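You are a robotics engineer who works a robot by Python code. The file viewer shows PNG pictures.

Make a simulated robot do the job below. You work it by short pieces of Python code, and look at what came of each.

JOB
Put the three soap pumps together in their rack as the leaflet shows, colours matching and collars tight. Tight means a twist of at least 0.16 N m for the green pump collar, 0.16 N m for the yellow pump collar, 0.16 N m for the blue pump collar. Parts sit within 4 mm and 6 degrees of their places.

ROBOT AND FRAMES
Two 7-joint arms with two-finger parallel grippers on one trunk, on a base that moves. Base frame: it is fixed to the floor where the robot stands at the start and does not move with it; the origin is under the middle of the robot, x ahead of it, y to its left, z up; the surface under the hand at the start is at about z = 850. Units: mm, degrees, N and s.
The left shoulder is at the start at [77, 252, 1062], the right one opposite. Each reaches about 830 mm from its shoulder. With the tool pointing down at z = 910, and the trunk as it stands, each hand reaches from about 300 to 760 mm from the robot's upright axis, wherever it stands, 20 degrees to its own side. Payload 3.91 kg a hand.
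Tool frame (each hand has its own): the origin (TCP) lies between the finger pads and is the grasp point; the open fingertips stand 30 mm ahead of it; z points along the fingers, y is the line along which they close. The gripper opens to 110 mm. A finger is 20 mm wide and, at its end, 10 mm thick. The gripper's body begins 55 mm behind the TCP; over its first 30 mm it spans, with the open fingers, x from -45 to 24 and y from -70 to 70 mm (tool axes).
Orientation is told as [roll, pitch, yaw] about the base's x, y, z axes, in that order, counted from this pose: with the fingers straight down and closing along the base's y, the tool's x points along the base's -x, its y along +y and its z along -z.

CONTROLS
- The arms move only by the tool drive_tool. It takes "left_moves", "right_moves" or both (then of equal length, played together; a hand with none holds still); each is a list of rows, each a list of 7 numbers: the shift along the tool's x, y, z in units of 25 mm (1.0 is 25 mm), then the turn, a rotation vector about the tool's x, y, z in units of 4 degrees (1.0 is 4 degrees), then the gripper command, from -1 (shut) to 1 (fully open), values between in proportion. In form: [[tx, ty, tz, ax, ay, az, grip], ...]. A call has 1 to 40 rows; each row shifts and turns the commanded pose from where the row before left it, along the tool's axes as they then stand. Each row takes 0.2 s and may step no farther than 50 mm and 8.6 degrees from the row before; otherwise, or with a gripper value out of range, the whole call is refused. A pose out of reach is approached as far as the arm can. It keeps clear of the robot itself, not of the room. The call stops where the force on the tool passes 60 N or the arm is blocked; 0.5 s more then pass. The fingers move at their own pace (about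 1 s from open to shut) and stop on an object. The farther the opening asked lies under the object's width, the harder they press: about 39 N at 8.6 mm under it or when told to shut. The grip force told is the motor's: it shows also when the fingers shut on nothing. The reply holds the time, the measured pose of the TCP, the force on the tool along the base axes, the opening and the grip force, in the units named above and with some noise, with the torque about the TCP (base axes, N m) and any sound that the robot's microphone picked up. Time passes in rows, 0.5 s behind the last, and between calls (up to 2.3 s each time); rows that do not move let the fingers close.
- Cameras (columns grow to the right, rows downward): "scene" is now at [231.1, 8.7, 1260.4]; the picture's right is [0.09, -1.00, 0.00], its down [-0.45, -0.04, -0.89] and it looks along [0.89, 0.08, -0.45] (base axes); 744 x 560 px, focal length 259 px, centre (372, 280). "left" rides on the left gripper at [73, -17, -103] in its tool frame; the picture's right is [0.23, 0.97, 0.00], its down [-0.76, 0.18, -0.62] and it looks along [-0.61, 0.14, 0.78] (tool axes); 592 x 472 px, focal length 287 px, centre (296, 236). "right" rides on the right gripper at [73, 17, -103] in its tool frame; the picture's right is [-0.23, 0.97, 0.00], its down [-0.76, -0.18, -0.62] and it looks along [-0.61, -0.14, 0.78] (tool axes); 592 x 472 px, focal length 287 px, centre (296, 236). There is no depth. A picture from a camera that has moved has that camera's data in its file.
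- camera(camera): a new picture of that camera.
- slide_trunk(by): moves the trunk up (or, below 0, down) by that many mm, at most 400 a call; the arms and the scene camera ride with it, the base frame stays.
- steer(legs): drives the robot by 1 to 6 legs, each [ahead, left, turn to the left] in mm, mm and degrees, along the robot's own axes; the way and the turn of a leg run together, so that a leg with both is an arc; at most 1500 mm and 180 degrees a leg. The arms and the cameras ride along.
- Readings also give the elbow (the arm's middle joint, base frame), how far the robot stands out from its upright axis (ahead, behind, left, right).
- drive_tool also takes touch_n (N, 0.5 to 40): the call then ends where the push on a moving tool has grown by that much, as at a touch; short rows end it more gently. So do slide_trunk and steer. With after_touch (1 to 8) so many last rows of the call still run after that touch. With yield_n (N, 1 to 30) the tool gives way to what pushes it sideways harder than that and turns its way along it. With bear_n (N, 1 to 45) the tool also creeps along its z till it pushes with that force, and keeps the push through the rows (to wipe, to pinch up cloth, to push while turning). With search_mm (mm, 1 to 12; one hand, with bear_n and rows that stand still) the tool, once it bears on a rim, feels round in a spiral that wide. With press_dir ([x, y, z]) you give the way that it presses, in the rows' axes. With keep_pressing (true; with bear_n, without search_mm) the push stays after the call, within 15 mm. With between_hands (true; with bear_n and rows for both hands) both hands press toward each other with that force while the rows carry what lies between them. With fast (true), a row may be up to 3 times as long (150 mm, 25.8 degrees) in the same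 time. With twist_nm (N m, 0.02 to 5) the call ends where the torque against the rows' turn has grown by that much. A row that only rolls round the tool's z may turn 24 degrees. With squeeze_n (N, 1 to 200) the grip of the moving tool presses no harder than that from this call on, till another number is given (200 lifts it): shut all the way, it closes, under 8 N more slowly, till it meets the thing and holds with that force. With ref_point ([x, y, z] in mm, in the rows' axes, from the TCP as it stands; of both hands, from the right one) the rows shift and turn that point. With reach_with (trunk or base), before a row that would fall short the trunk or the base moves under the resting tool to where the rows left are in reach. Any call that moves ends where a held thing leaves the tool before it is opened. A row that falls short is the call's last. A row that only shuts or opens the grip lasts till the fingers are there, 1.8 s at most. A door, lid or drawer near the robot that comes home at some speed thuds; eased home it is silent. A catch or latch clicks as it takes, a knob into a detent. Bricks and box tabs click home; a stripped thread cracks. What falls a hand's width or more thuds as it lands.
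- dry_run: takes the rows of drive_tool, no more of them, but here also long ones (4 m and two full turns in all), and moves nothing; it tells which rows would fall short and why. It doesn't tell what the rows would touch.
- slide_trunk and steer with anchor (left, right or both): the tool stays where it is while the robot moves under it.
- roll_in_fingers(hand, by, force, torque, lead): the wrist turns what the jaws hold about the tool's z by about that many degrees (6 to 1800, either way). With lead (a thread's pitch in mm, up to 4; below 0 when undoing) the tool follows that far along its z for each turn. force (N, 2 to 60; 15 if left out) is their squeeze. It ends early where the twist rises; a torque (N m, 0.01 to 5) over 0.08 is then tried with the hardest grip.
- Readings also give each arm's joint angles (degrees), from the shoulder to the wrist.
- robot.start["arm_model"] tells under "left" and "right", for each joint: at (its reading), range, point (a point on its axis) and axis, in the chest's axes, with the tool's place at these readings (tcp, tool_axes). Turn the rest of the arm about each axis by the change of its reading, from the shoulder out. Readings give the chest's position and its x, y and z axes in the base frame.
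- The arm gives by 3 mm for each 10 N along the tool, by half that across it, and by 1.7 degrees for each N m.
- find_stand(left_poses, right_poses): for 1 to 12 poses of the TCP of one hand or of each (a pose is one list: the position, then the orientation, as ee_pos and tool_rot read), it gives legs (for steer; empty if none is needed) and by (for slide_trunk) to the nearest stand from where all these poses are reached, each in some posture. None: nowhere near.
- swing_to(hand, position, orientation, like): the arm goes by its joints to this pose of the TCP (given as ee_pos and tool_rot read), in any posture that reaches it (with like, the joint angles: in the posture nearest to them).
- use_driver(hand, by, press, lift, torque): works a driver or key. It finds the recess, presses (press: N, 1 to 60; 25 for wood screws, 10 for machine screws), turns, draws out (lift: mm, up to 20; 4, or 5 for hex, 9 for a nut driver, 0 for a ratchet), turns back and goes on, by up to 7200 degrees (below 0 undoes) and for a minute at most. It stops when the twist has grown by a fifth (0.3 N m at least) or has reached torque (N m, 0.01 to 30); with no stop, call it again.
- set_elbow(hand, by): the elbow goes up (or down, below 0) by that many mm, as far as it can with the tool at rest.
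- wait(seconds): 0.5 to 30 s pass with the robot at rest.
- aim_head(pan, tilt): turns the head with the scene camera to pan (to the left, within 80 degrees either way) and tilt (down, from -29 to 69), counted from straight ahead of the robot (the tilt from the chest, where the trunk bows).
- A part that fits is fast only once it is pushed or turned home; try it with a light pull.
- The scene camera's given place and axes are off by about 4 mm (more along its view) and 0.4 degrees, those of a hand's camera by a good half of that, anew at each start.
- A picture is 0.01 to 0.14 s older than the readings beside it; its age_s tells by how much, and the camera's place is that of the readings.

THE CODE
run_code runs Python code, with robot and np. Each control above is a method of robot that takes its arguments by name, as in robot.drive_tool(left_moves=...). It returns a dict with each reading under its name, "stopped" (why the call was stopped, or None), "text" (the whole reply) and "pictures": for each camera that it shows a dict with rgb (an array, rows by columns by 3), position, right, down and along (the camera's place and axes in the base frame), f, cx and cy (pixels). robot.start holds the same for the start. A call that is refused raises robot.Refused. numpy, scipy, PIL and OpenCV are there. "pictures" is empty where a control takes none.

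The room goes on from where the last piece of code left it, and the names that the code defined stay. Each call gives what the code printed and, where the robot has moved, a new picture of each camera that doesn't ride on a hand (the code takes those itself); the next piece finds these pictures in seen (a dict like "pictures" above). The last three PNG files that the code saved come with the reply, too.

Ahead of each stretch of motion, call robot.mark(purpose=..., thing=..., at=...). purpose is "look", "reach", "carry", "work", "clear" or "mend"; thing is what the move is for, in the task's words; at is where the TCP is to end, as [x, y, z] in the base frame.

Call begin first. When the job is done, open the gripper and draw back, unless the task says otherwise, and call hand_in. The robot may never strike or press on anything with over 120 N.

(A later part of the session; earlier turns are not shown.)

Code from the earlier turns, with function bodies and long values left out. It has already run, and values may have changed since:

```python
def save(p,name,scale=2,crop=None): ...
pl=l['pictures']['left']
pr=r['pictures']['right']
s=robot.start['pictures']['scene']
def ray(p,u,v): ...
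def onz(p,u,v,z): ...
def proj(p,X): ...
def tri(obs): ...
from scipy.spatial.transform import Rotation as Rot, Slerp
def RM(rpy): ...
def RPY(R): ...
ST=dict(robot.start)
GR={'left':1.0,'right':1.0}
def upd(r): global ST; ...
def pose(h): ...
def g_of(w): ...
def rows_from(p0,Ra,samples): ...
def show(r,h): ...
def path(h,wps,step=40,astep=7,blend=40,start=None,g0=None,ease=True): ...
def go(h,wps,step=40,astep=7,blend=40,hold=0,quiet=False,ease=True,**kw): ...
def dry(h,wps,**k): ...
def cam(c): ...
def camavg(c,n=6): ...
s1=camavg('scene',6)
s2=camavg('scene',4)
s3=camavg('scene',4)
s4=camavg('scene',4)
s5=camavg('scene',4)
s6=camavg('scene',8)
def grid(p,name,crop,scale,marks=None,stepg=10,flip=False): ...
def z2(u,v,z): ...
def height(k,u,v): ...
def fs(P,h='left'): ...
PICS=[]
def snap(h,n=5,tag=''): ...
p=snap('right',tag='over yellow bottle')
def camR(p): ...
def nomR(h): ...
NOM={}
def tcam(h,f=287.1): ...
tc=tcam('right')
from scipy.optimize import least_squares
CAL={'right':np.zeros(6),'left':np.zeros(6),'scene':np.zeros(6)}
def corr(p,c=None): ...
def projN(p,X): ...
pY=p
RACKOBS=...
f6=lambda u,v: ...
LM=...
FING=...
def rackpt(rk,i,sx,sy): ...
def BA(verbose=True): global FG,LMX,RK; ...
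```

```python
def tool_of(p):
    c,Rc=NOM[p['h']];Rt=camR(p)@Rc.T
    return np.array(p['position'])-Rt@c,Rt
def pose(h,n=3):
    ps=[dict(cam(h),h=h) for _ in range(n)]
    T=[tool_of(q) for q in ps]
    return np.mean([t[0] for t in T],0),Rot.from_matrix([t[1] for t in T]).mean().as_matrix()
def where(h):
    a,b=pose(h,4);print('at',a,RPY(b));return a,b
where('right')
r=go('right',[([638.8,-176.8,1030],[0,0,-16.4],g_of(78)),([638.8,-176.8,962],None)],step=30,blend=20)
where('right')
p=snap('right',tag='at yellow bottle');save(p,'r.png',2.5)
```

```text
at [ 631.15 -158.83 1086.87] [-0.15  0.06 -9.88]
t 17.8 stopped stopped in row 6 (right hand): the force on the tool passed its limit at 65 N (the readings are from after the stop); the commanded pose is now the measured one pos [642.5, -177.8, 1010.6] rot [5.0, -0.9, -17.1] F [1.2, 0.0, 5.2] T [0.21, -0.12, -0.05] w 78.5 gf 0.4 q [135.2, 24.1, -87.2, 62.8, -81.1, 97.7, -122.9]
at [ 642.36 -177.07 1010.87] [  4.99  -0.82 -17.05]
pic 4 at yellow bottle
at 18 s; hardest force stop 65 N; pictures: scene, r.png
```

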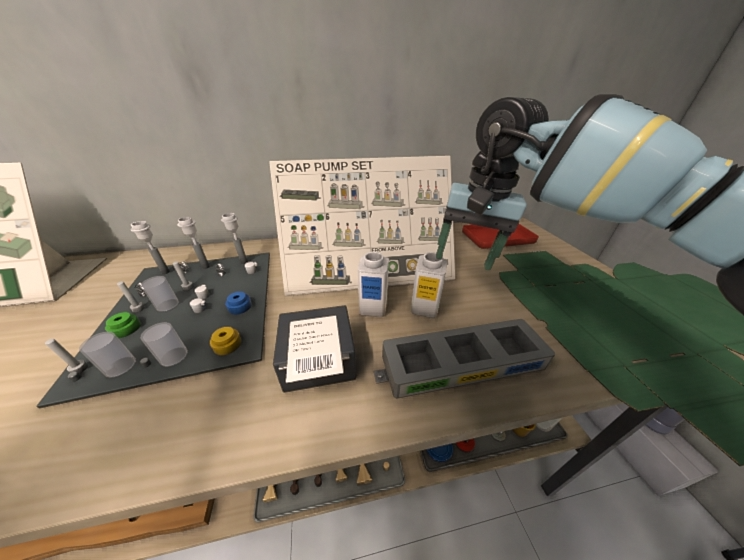

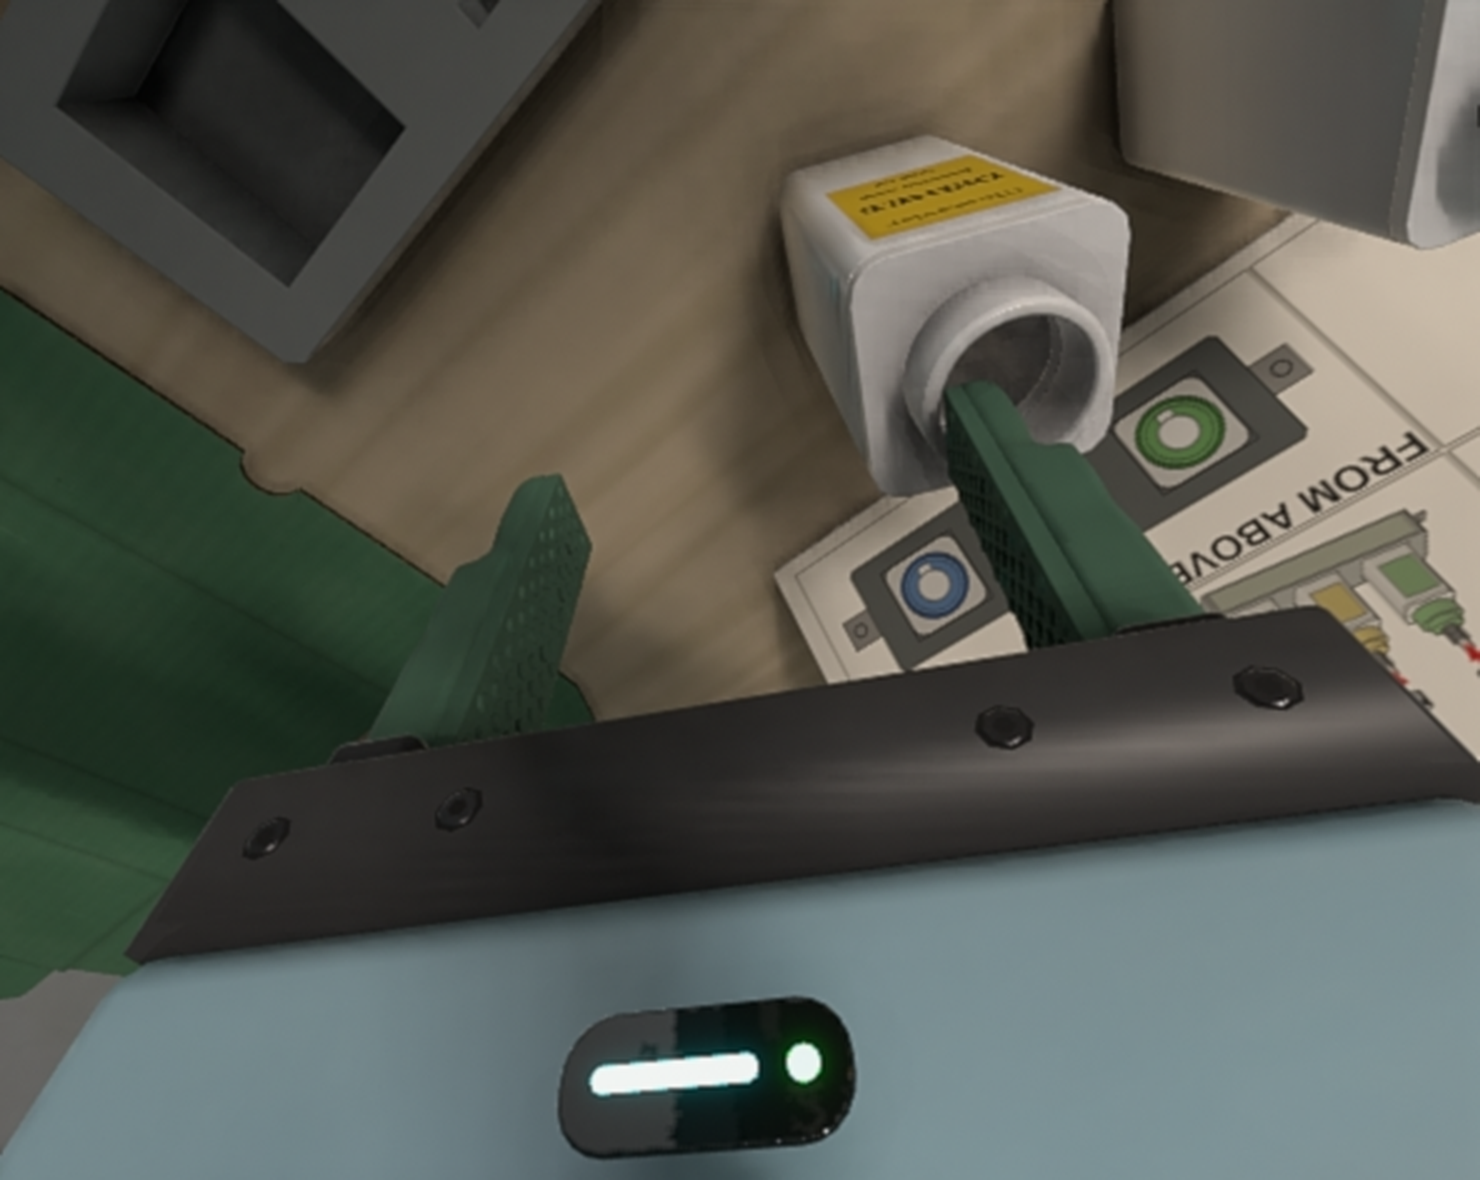

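```python
pY2=p
s7=snap('scene',6,'after bottle moved')
grid(pY2,'a.png',(290,40,480,220),8)
grid(s7,'b.png',(350,240,470,330),12)
grid(pY2,'c.png',(0,0,260,250),6)
```

```text
pic 5 after bottle moved
at 18 s; pictures: a.png, b.png, c.png
```

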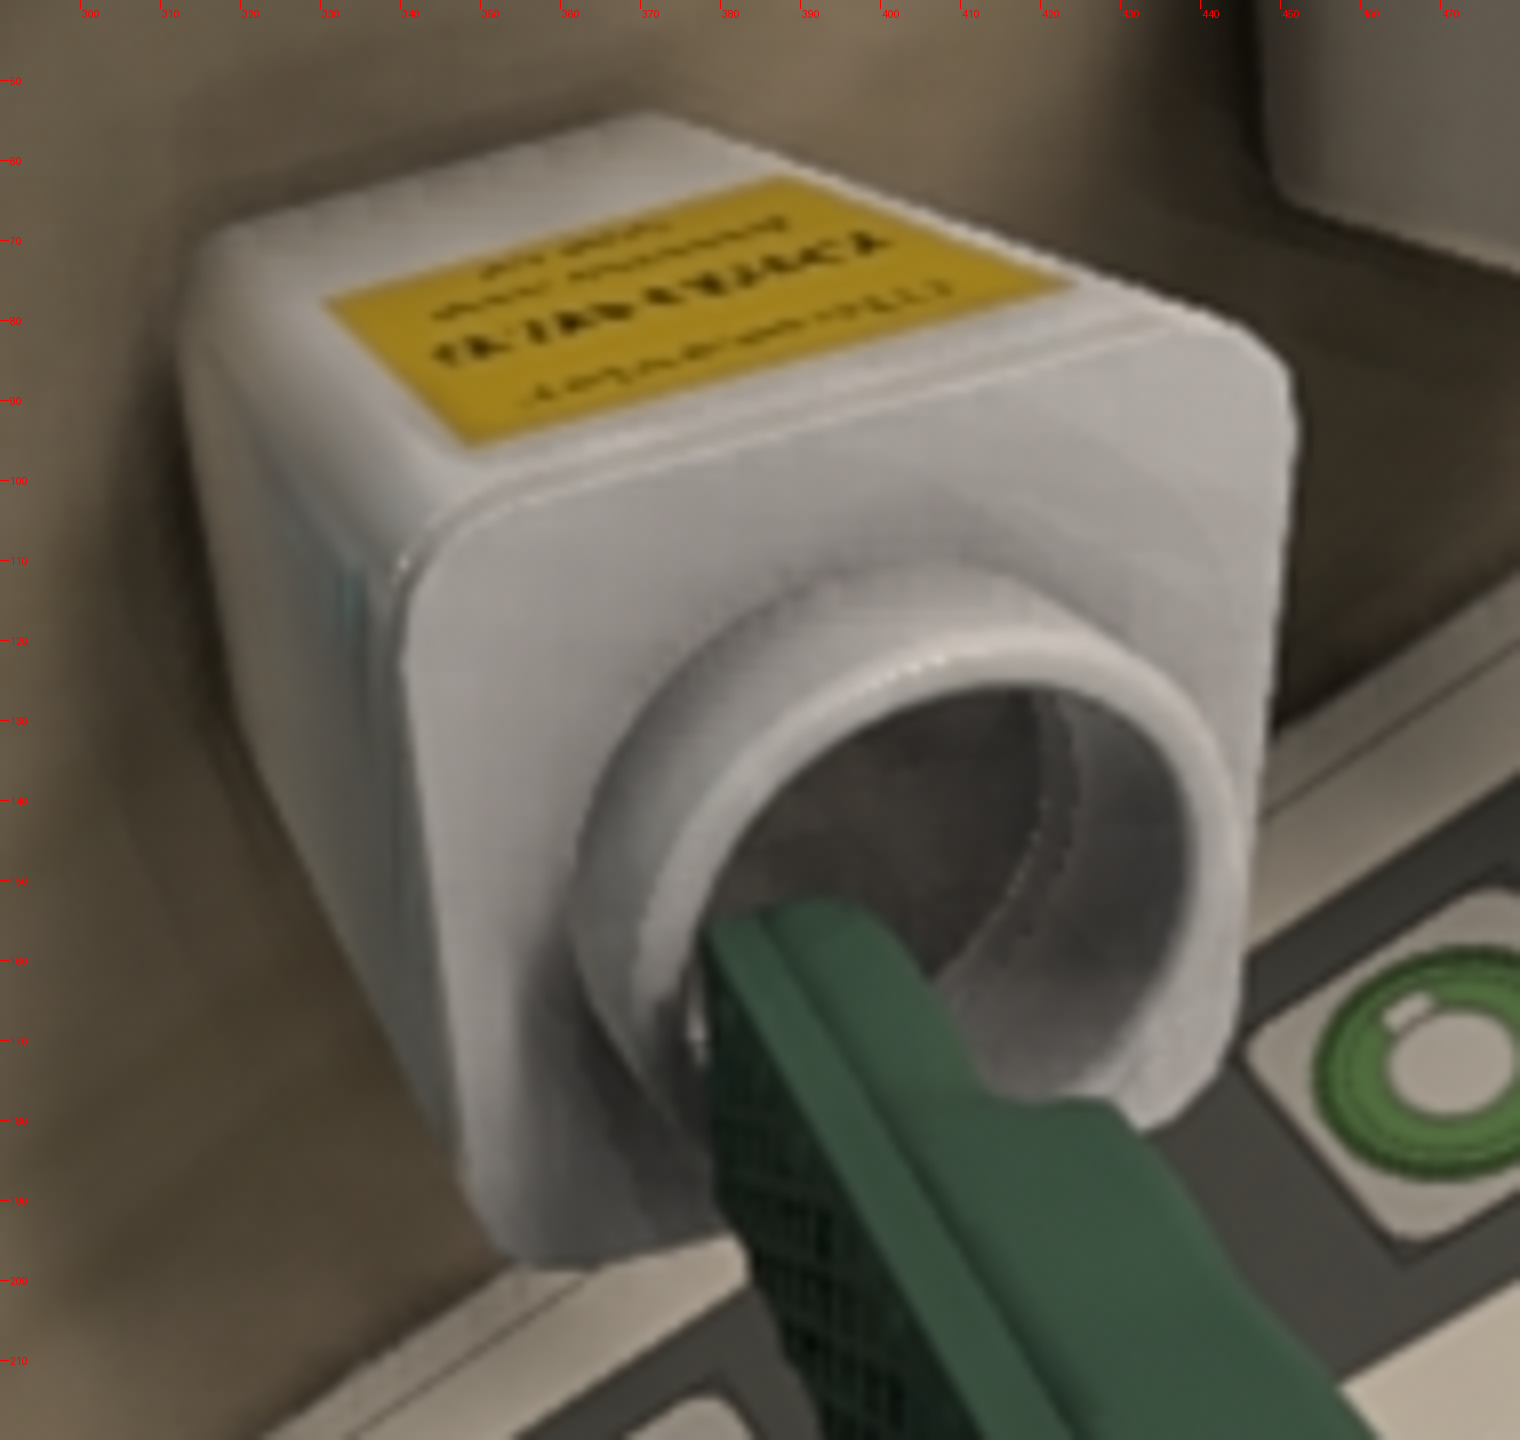

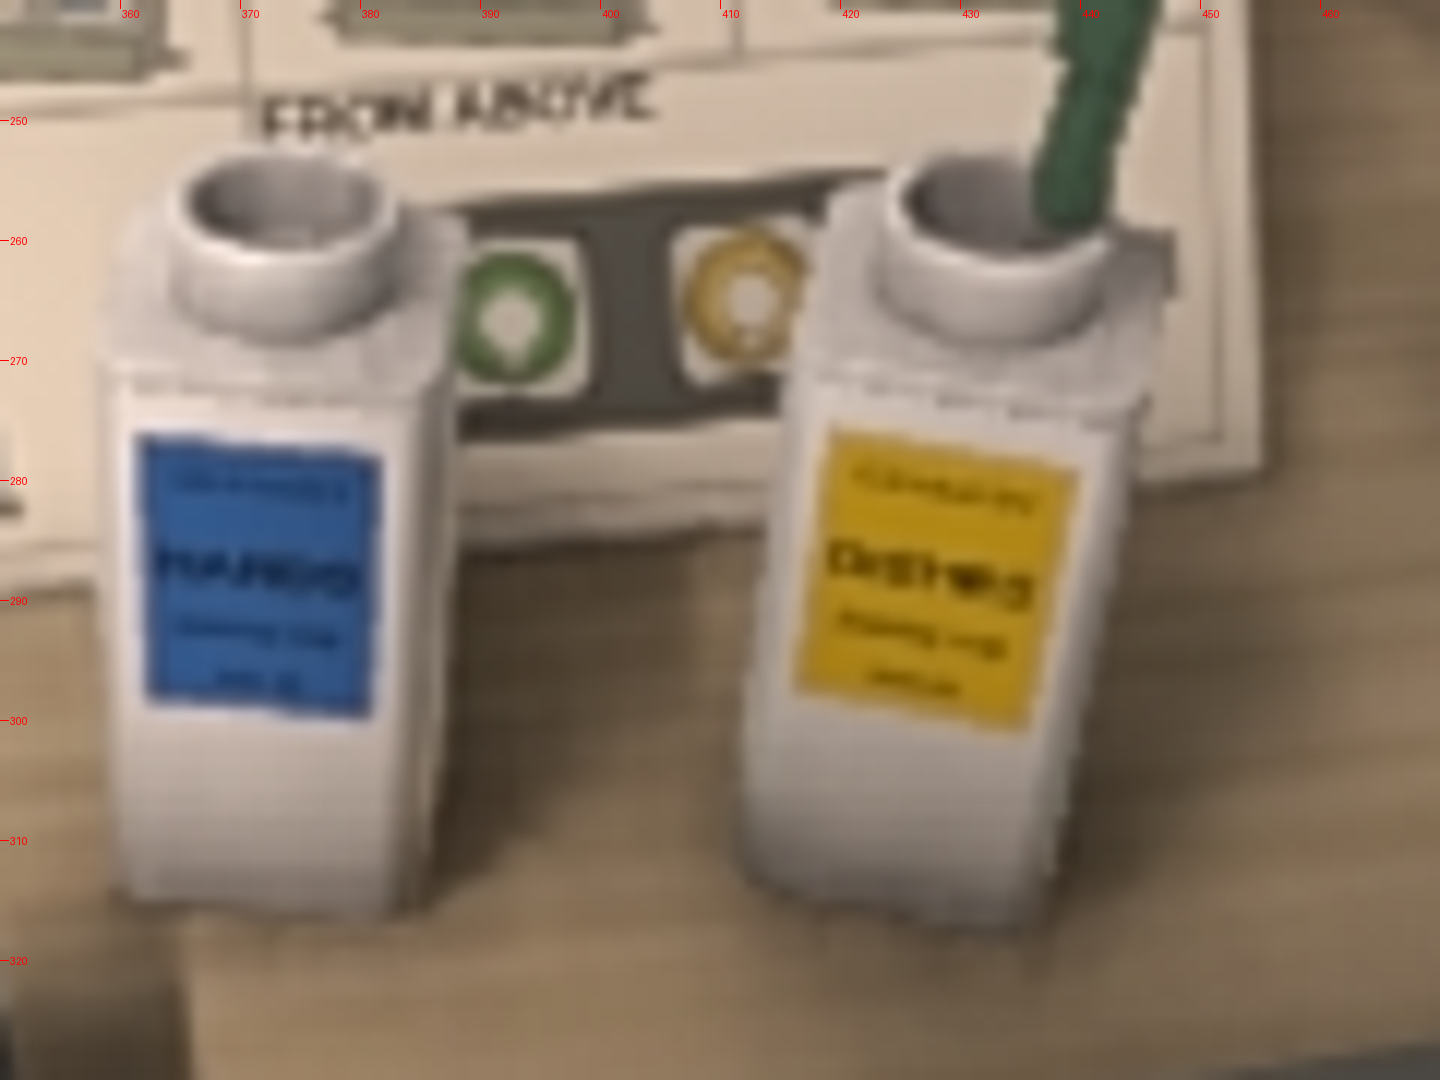

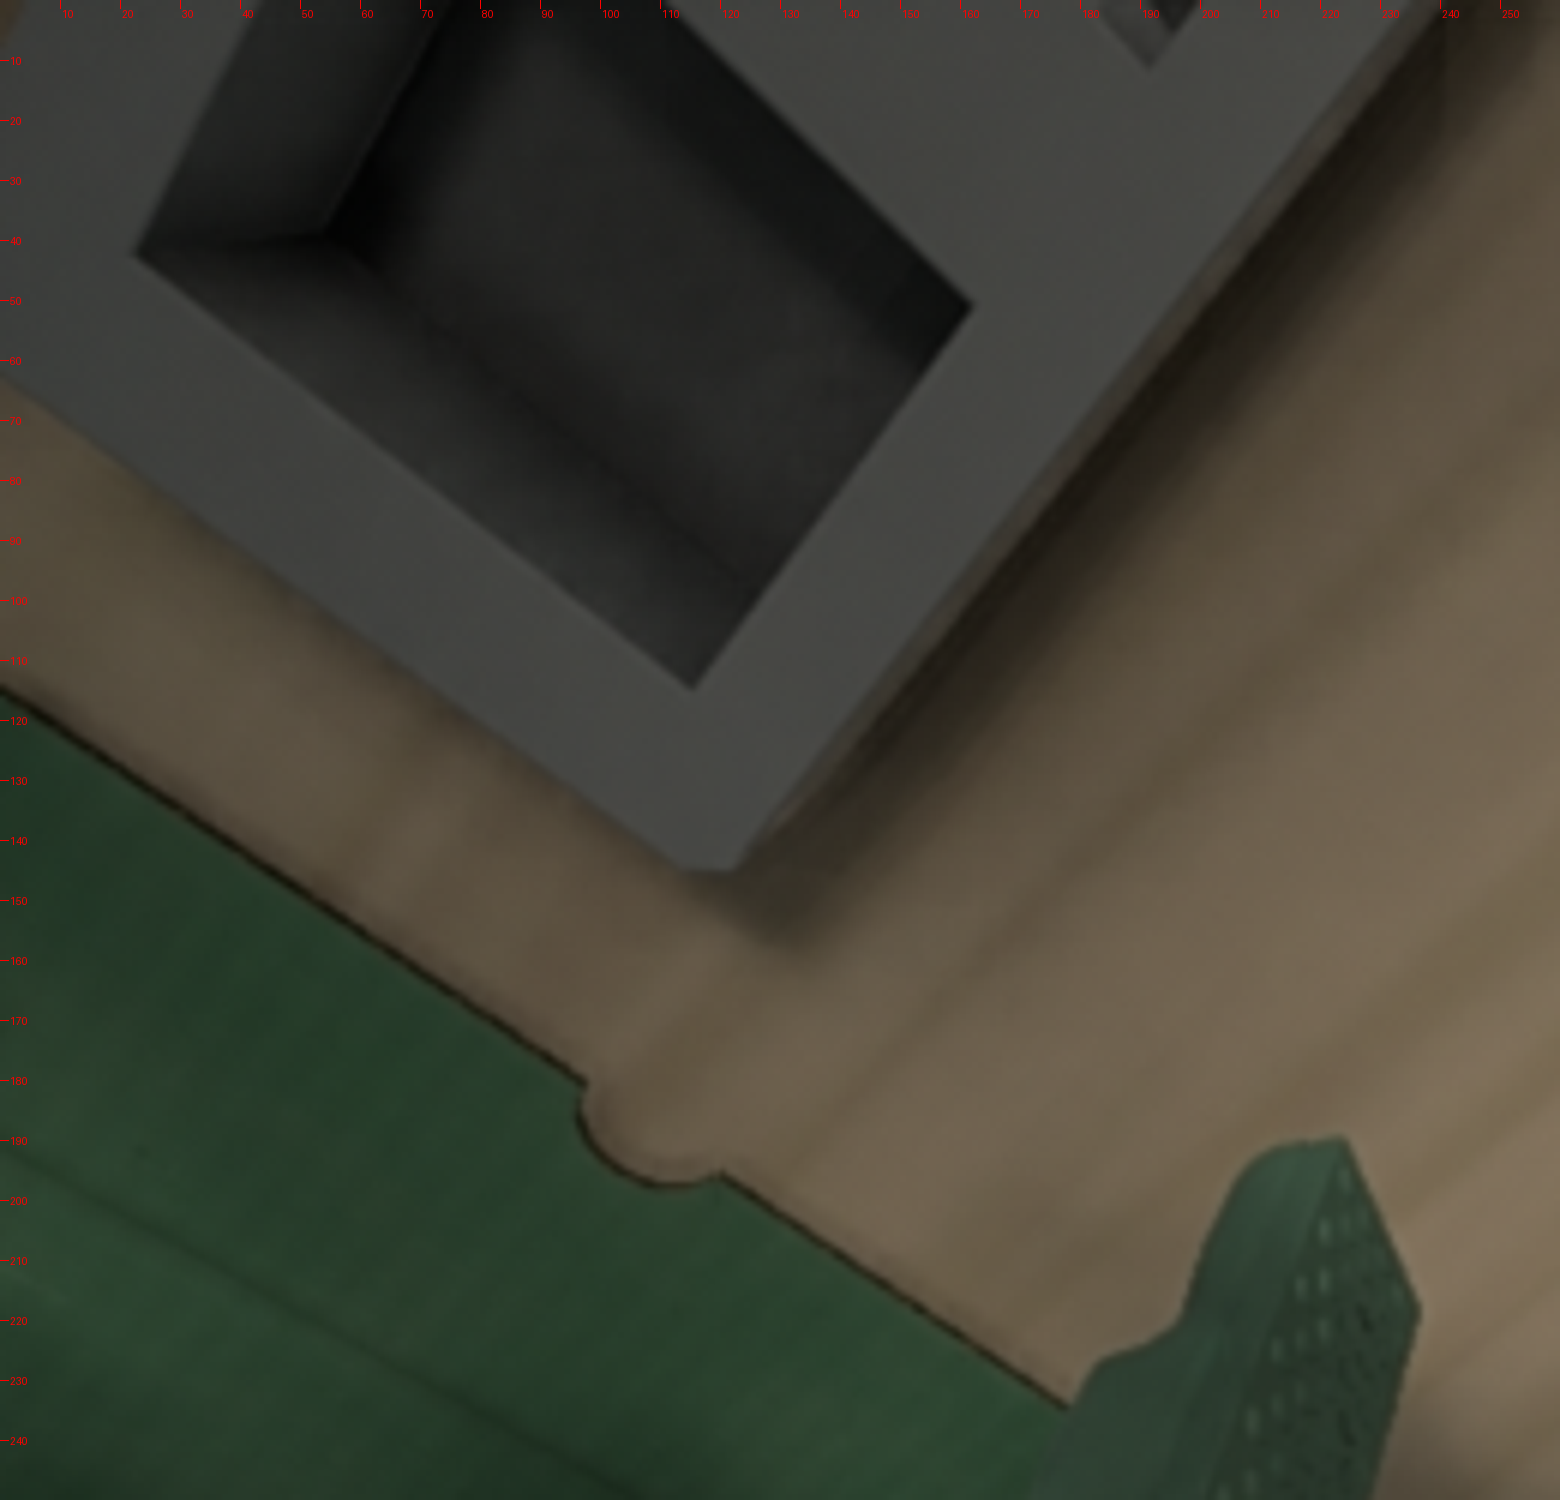

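```python
RACKOBS+=[(pY2,2,-1,-1,(132/6,253/6)),(pY2,2,1,-1,(693/6,691/6)),(pY2,2,1,1,(974/6,305/6)),(pY2,1,1,-1,(1150/6,70/6))]
g8=lambda u,v:(290+u/8,40+v/8); g12=lambda u,v:(350+u/12,240+v/12)
LM.update(Y2tl=[(pY2,g8(1082,284)),(s7,g12(829,426))],Y2tr=[(pY2,g8(471,449)),(s7,g12(1080,469))],Y2bl=[(pY2,g8(783,173)),(s7,g12(793,691))],Y2br=[(pY2,g8(317,302)),(s7,g12(1028,733))])
FING+=[('right',78.4,1,-1,(1345/6,1135/6)),('right',78.4,-1,-1,(1423/6,1313/6)),('right',78.4,1,1,g8(702,925))]
rr=BA()
for n in LMX: print(n,LMX[n])
L=(LMX['Y2tl']+LMX['Y2bl'])/2;Rr=(LMX['Y2tr']+LMX['Y2br'])/2
yaw=np.degrees(np.arctan2(Rr[0]-L[0],L[1]-Rr[1]));c=(L+Rr)/2+27.3*np.array([np.cos(np.radians(yaw)),np.sin(np.radians(yaw)),0]);print(yaw,c)
def circ(c,r,n=48,a0=0,a1=360):
    a=np.radians(np.linspace(a0,a1,n,endpoint=(a1-a0<360)));return np.c_[c[0]+r*np.cos(a),c[1]+r*np.sin(a),np.full(n,c[2])]
q=corr(pY2)
grid(pY2,'a.png',(290,40,480,220),8,marks=[projN(q,circ([c[0],c[1],982],r_)) for r_ in (14,17.5)])
```

```text
{'right': array([-2.76,  0.37, -0.36,  0.15, -0.23,  0.4 ]), 'left': array([-0.,  0., -0., -0.,  0.,  0.]), 'scene': array([-0.08,  0.73,  4.3 , -0.21,  0.53,  0.23])} 
sd [0.26 0.54 1.45 0.11 0.07 0.1  2.5  2.5  2.5  0.25 0.25 0.25 1.79 2.18 1.88 0.25 0.21 0.15 0.77 0.37 0.12 1.57 0.19 0.25 0.15 0.46 0.67] 
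rack [ 516.56 -164.76   10.87  888.47   57.67   88.  ] fing [ 9.55  0.69 30.07]
rms [np.float64(0.53), np.float64(0.15), np.float64(0.45)]
Ytl [ 617.85 -150.16  952.68]
Ytr [ 606.87 -188.23  952.58]
Ybl [ 618.21 -150.28  897.53]
Ybr [ 606.79 -188.58  897.23]
Btl [635.91  16.58 952.56]
Btr [629.97 -22.91 951.96]
Bbr [630.21 -22.46 896.83]
Bbl [635.45  15.8  897.76]
neckY [ 638.81 -176.88  981.38]
Y2tl [635.59 -93.75 954.22]
Y2tr [ 623.74 -131.62  953.8 ]
Y2bl [635.99 -94.07 898.43]
Y2br [ 623.96 -131.88  898.96]
-17.50448146109102 [ 655.86 -121.04  926.35]
at 18 s; pictures: a.png
```

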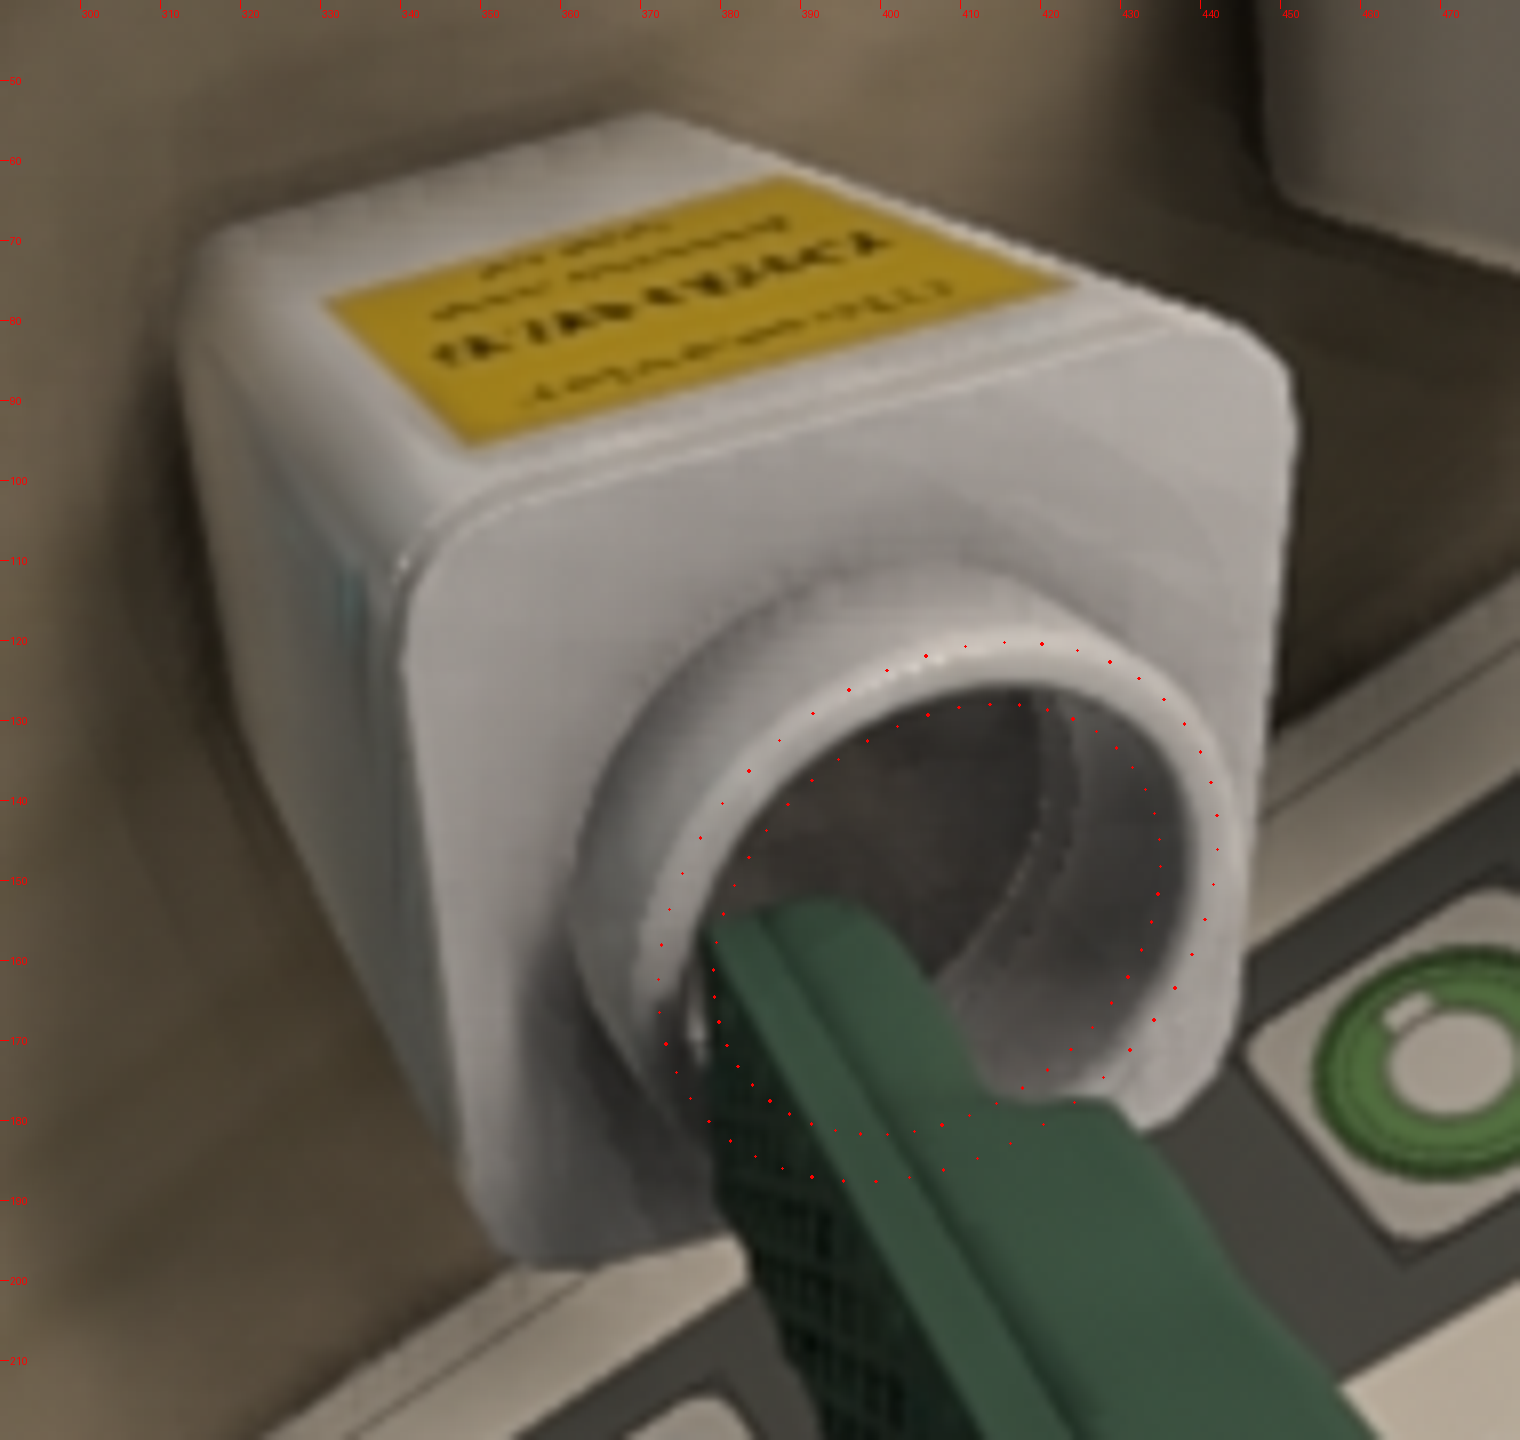

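```python
robot.mark(purpose='mend',thing='yellow bottle',at=[655.9,-121,962])
r=go('right',[([642.4,-177,1030],[2,0,-17.3]),([655.9,-121,1030],[0,0,-17.5]),([655.9,-121,1020],None)],step=25,blend=10,hold=1)
where('right')
p=snap('right',tag='hover yellow');q=corr(p)
grid(p,'a.png',(170,60,430,260),6,marks=[projN(q,circ([655.9,-121,982],r_)) for r_ in (15,19)])
```

```text
t 19.2 stopped None pos [656.0, -122.3, 1017.2] rot [-0.6, 0.1, -17.1] F [-0.4, -0.3, -0.3] T [-0.02, 0.02, 0.0] w 78.4 gf 0.1 q [136.5, 9.5, -89.1, 45.9, -82.4, 102.5, -125.7]
at [ 657.59 -122.55 1017.46] [ -0.62   0.19 -17.16]
pic 6 hover yellow
at 19 s; pictures: scene, a.png
```

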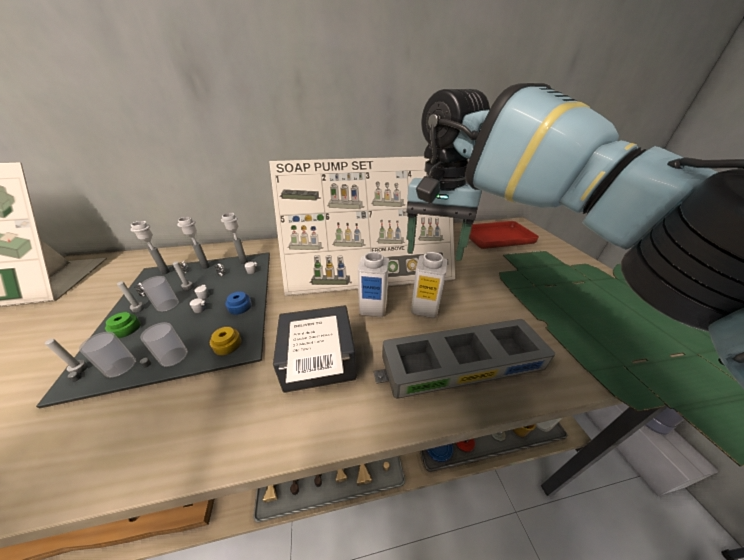

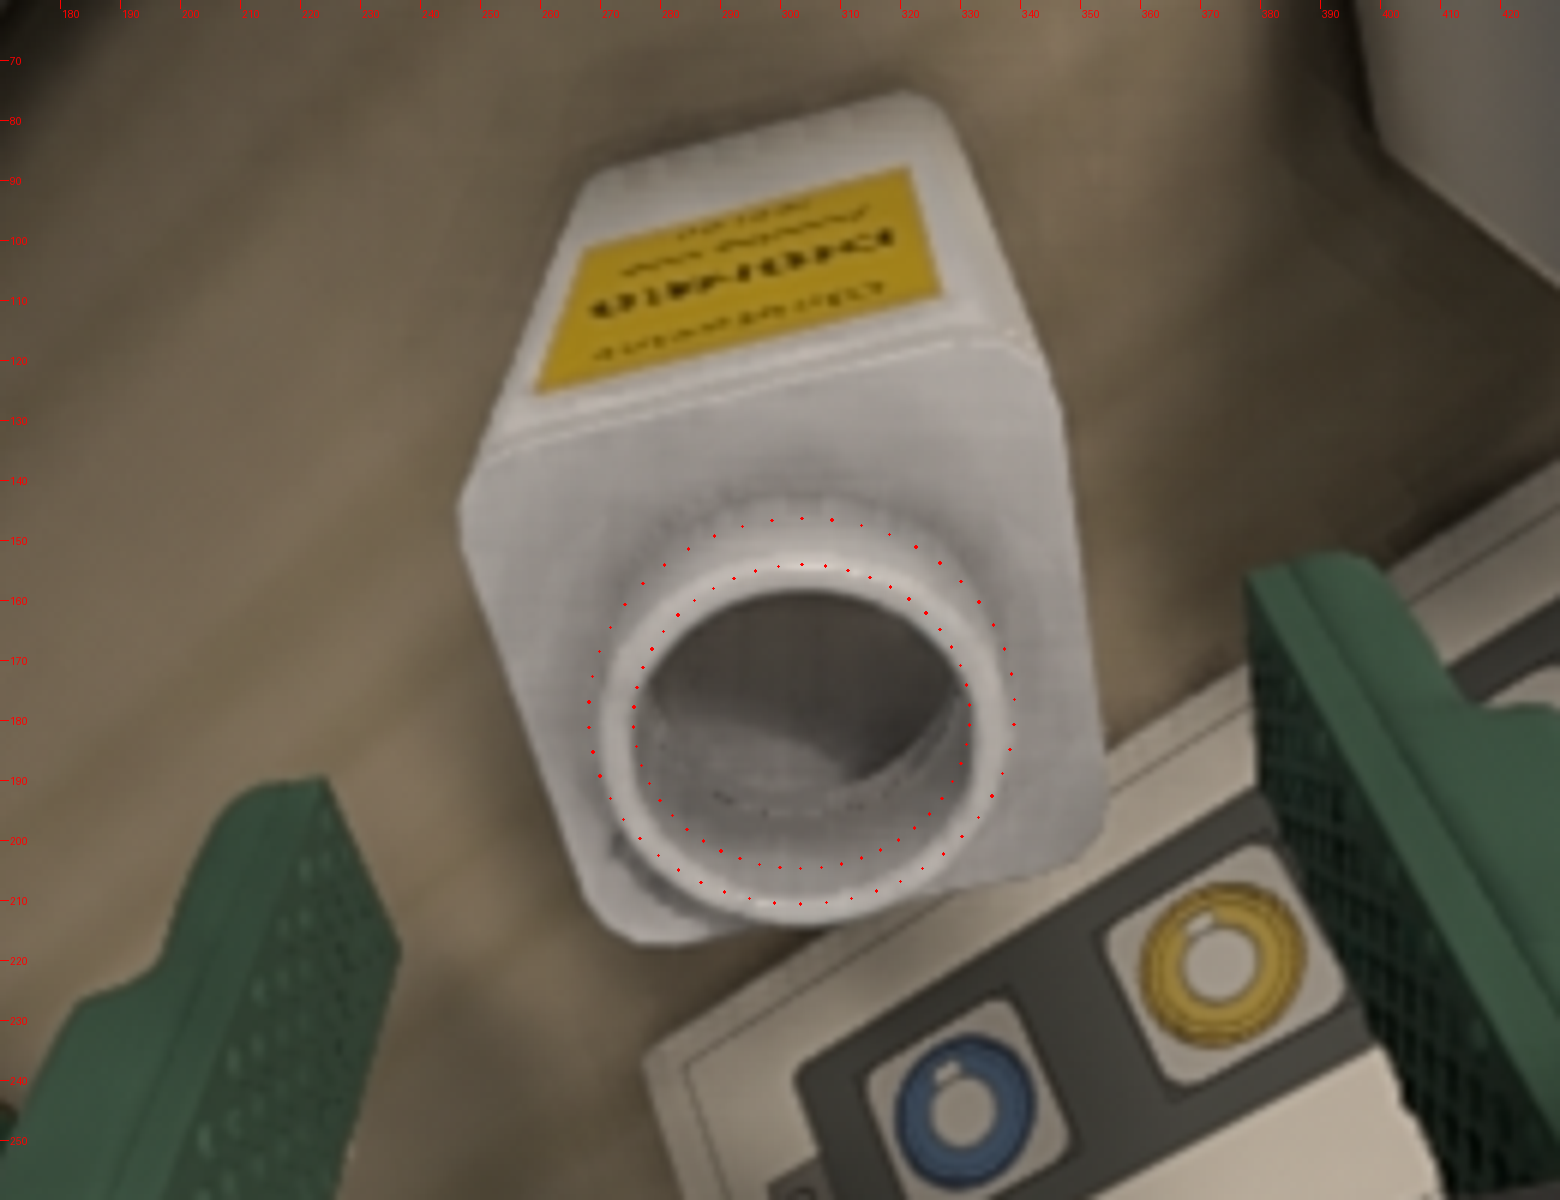

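```python
where('right')
for i in range(6):
    rr_=robot.camera(camera='right');q=dict(rr_['pictures']['right'],h='right');a,b=tool_of(q);print(rr_['taken'],a,RPY(b),q['age_s'])
p_old=p
p=snap('right',tag='hover yellow settled');q=corr(p)
from scipy.ndimage import map_coordinates,gaussian_filter
def gray(p,ch=None):
    a=p['rgb'].astype(float)
    return a.mean(2) if ch is None else a@np.array(ch,float)
def edge_pts(p,X,Nrm,pol,rng=4,ch=None,sig=0.6,minG=3):
    """X: 3D pts, Nrm: 3D outward dirs. pol=+1: brighter outward. returns image pts found"""
    q=corr(p);g=gaussian_filter(gray(p,ch),sig)
    U=projN(q,X);T=np.cross(Nrm,[0,0,1.]);Tn=projN(q,X+T*.1)-U;Tn/=np.linalg.norm(Tn,axis=1)[:,None]
    N=np.c_[Tn[:,1],-Tn[:,0]];sg=np.sign(np.sum(N*(projN(q,X+Nrm*.1)-U),1));N*=sg[:,None]
    t=np.arange(-rng,rng+.01,.25)
    S=U[:,None,:]+N[:,None,:]*t[None,:,None]
    v=map_coordinates(g,[S[...,1]-.5,S[...,0]-.5],order=3,mode='nearest')
    d=np.gradient(v,.25,axis=1);d=np.abs(d) if pol==0 else d*pol
    k=d.argmax(1);ok=(k>0)&(k<len(t)-1)&(d.max(1)>minG);k=np.clip(k,1,len(t)-2);i=np.arange(len(k))
    den=d[i,k-1]-2*d[i,k]+d[i,k+1];off=np.where(den<0,.5*(d[i,k-1]-d[i,k+1])/np.where(den==0,1,den),0)
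    E=U+N*(t[k]+.25*off)[:,None]
    ok&=(E[:,0]>2)&(E[:,1]>2)&(E[:,0]<p['rgb'].shape[1]-2)&(E[:,1]<p['rgb'].shape[0]-2)
    return E[ok]
def backz(q,E,z):
    d=q['along']+np.outer((E[:,0]-q['cx'])/q['f'],q['right'])+np.outer((E[:,1]-q['cy'])/q['f'],q['down'])
    return q['position']+d*((z-q['position'][2])/d[:,2])[:,None]
def fitcirc(ps,c,r,pol,free='xyr',rng=4,ch=None,arc=(0,360),it=3,n=60,minG=3,verbose=True):
    if isinstance(ps,dict): ps=[ps]
    v=dict(x=c[0],y=c[1],z=c[2],r=r)
    for k in range(it):
        cc=np.array([v['x'],v['y'],v['z']]);Es=[]
        for p in ps:
            a=np.degrees(np.arctan2(*(p['position']-cc)[[1,0]]))  # 0 = side toward the camera
            X=circ(cc,v['r'],n,a+arc[0],a+arc[1]);Es.append(edge_pts(p,X,(X-cc)/v['r'],pol,rng if k==0 else max(1.5,rng/2),ch,minG=minG))
        qs=[corr(p) for p in ps]
        def res(x):
            w=dict(v);w.update(zip(free,x))
            return np.concatenate([np.linalg.norm(backz(q,E,w['z'])[:,:2]-[w['x'],w['y']],axis=1)-w['r'] for q,E in zip(qs,Es)])
        o=least_squares(res,[v[f] for f in free],loss='cauchy',f_scale=.2);v.update(zip(free,o.x))
    out=np.array([v['x'],v['y'],v['z'],v['r']])
    if verbose: print('circle',out,'n',[len(E) for E in Es],'mad',np.median(np.abs(o.fun)).round(3))
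    return out,Es
for pp in (p_old,p): f,E=fitcirc(pp,[658,-121,982],14.8,+1)
f,E=fitcirc(pY2,[656,-121,982],14.8,+1)
f,E=fitcirc(pY,[638.8,-176.8,982],14.8,+1)
f,E=fitcirc(pY,[660,-7,982],14.8,+1)
f,E=fitcirc([p,pY2],[657,-121,982],14.8,+1,free='xyzr')
```

```text
at [ 657.59 -122.55 1017.46] [ -0.62   0.19 -17.16]
 [ 657.59 -122.55 1017.46] [ -0.62   0.19 -17.16] 0.087
 [ 657.59 -122.55 1017.46] [ -0.62   0.19 -17.16] 0.087
 [ 657.59 -122.55 1017.46] [ -0.62   0.19 -17.16] 0.087
 [ 657.59 -122.55 1017.46] [ -0.62   0.19 -17.16] 0.087
 [ 657.59 -122.55 1017.46] [ -0.62   0.19 -17.16] 0.087
 [ 657.59 -122.55 1017.46] [ -0.62   0.19 -17.16] 0.087
pic 7 hover yellow settled
circle [ 658.29 -122.19  982.     15.55] n [60] mad 0.06
circle [ 658.29 -122.19  982.     15.54] n [60] mad 0.069
circle [ 656.69 -121.06  982.     15.97] n [43] mad 0.071
circle [ 639.21 -177.15  982.     15.67] n [60] mad 0.1
circle [660.35  -8.33 982.    15.72] n [60] mad 0.129
circle [ 658.71 -122.42  981.11   15.66] n [60, 15] mad 0.077
at 19 s; pictures: none, as the robot has not moved
```

```python
def camavg(c,n=1): return dict(cam(c))
def pose(h,n=1): return tool_of(dict(cam(h),h=h))
pY3=p
g6=lambda u,v:(170+u/6,60+v/6)
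for n,c in dict(Y2tl=g6(944,295),Y2tr=g6(532,397),Y2bl=g6(909,164),Y2br=g6(583,249)).items():
    print(n,proj(corr(pY3),LMX[n])-c, onz(corr(pY3),*c,953.3 if 't' in n else 898), onz(corr(pY2),*LM[n][0][1],953.3 if 't' in n else 898))
for (q,i,sx,sy,c),e in zip(RACKOBS,rr[0]): print(q.get('tag',q['h']),i,sx,sy,e)
print(r['text'])
```

```text
Y2tl [ 0.61 -4.19] [637.59 -95.06 953.3 ] [635.98 -93.4  953.3 ]
Y2tr [-0.17 -4.3 ] [ 625.84 -133.06  953.3 ] [ 623.91 -131.55  953.3 ]
Y2bl [ 0.13 -2.67] [637.53 -94.95 898.  ] [636.13 -93.94 898.  ]
Y2br [-0.18 -2.89] [ 625.77 -133.06  898.  ] [ 624.19 -131.81  898.  ]
scene 0 1 1 [ 0.02 -0.24]
scene 0 1 -1 [-0.17 -0.6 ]
scene 0 -1 -1 [-0.08  0.18]
scene 0 -1 1 [-0.1   0.02]
scene 1 1 1 [-0.21 -0.31]
scene 1 1 -1 [-0.06 -0.11]
scene 1 -1 -1 [0.25 0.23]
scene 1 -1 1 [-0.04 -0.05]
scene 2 1 1 [-0.2  -0.06]
scene 2 1 -1 [0.06 0.01]
scene 2 -1 -1 [-0.04 -0.32]
scene 2 -1 1 [0.07 0.02]
start 0 1 1 [0.1  0.22]
start 0 1 -1 [-0.38 -0.  ]
start 0 -1 -1 [ 0.03 -0.15]
start 0 -1 1 [ 0.13 -0.22]
start 1 1 1 [0.05 0.27]
start 1 1 -1 [-0.25  0.24]
start 1 -1 -1 [-0.24 -0.14]
start 1 -1 1 [ 0.03 -0.25]
start 2 1 1 [0.04 0.14]
over yellow bottle 2 -1 -1 [ 0.02 -1.33]
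over yellow bottle 2 1 -1 [-0.22 -1.42]
over yellow bottle 2 1 1 [-0.14 -1.63]
over yellow bottle 1 1 -1 [-0.33 -2.16]
at yellow bottle 2 -1 -1 [1.56 0.77]
at yellow bottle 2 1 -1 [ 0.11 -0.05]
at yellow bottle 2 1 1 [0.1  0.52]
at yellow bottle 1 1 -1 [-0.19  0.13]
time: 19.2
left_ee_pos: [327.9, 349.2, 1080.1]
left_tool_rot: [0.0, 0.0, 0.2]
left_contact_force: [0.7, -0.3, 0.5]
left_torque: [0.0, 0.03, 0.01]
left_width: 110.1
left_grasp_force: 0.1
left_joint angles: [31.4, 112.7, 33.2, 126.6, 127.5, -99.4, 46.9]
left_elbow: [103.9, 552.6, 1202.6]
right_ee_pos: [656.0, -122.3, 1017.2]
right_tool_rot: [-0.6, 0.1, -17.1]
right_contact_force: [-0.4, -0.3, -0.3]
right_torque: [-0.02, 0.02, 0.0]
right_width: 78.4
right_grasp_force: 0.1
right_joint angles: [136.5, 9.5, -89.1, 45.9, -82.4, 102.5, -125.7]
right_elbow: [396.3, -275.5, 1142.1]
right joints allow a turn about the tool's z of: [300.0, -40.0]
trunk travel left (down, up): [-322.0, 192.0]
robot x, y, heading: [-2.9, -3.0, -0.0]
stands out: [709.0, 312.0, 631.0, 346.0]
chest position: [61.4, 0.0, 1069.6]
chest axes: [[0.8439, 0.0001, -0.5365], [0.0, 1.0, 0.0003], [0.5365, -0.0003, 0.8439]]
head pan, tilt: [0.0, 35.9]
stops so far: 1, the hardest at 65 N
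at 19 s; pictures: none, as the robot has not moved
```

```python
for i in range(3):
    r=upd(robot.wait(seconds=0.5));print(r['time'],r['right_ee_pos'],r['right_tool_rot'],r['chest position'],r['right_joint angles'])
    pp=dict(cam('right'),h='right');a,b=tool_of(pp);print('   ',a,RPY(b),pp['age_s']);fitcirc(pp,[658,-121,982],15.5,+1)
```

```text
19.8 [655.9, -122.1, 1017.3] [-0.6, 0.1, -17.1] [61.3, 0.2, 1069.6] [136.5, 9.6, -89.1, 45.9, -82.4, 102.5, -125.7]
    [ 657.57 -122.34 1017.56] [ -0.57   0.17 -17.13] 0.098
circle [ 658.47 -122.37  982.     15.58] n [60] mad 0.087
20.3 [655.9, -122.1, 1017.3] [-0.6, 0.1, -17.1] [61.2, 0.3, 1069.6] [136.5, 9.6, -89.1, 45.9, -82.4, 102.5, -125.7]
    [ 657.54 -122.35 1017.55] [ -0.57   0.18 -17.14] 0.108
circle [ 658.5  -122.32  982.     15.59] n [60] mad 0.095
20.8 [655.9, -122.1, 1017.3] [-0.6, 0.1, -17.1] [61.2, 0.3, 1069.6] [136.5, 9.6, -89.1, 45.9, -82.4, 102.5, -125.7]
    [ 657.54 -122.45 1017.55] [ -0.57   0.17 -17.14] 0.119
circle [ 658.46 -122.41  982.     15.58] n [60] mad 0.084
at 21 s; pictures: scene
```

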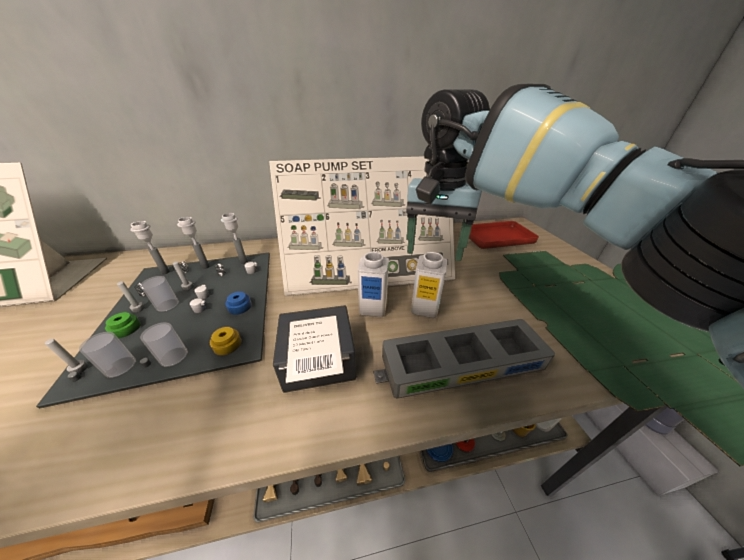

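```python
LOG=[]
def snap(h,n=1,tag=''):
    p=dict(cam(h)); p['h']=h; p['tag']=tag
    if h!='scene':
        p['w']=ST[h+'_width'];p['ee']=np.array(ST[h+'_ee_pos']);p['rot']=np.array(ST[h+'_tool_rot']);p['q']=ST[h+'_joint angles']
        a,b=tool_of(p);print('pic',len(PICS),tag,'tcp',a,RPY(b),'pic-reading',a-p['ee'])
    PICS.append(p); return p
def grip(h,w=0,sq=None,n=1):
    kw={} if sq is None else dict(squeeze_n=sq)
    g=g_of(w);r=upd(robot.drive_tool(**{h+'_moves':[[0,0,0,0,0,0,g]]*n},**kw));GR[h]=g;show(r,h);return r
robot.mark(purpose='reach',thing='yellow bottle',at=[658,-122,962])
r=go('right',[([658.4,-122.4,962],[0,0,-17.3])],step=10,touch_n=6)
if not r['stopped']:
    r=grip('right',0,sq=20)
p=snap('right',tag='yellow held');save(p,'r.png',2)
```

```text
t 23.6 stopped None pos [656.1, -122.9, 963.1] rot [-0.4, -0.1, -17.4] F [0.0, -0.1, -0.2] T [0.01, -0.03, 0.02] w 78.4 gf 0.0 q [131.7, 12.6, -90.0, 52.5, -84.2, 97.2, -122.4]
t 25.0 stopped None pos [655.9, -123.0, 962.7] rot [-0.4, -0.1, -17.4] F [0.2, 0.2, 0.0] T [0.02, 0.02, -0.01] w 55.7 gf 18.2 q [131.7, 12.7, -90.0, 52.7, -84.2, 97.1, -122.2]
pic 8 yellow held tcp [ 657.73 -121.71  962.47] [ -0.15  -0.1  -17.44] pic-reading [ 1.83  1.29 -0.23]
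at 25 s; pictures: scene, r.png
```

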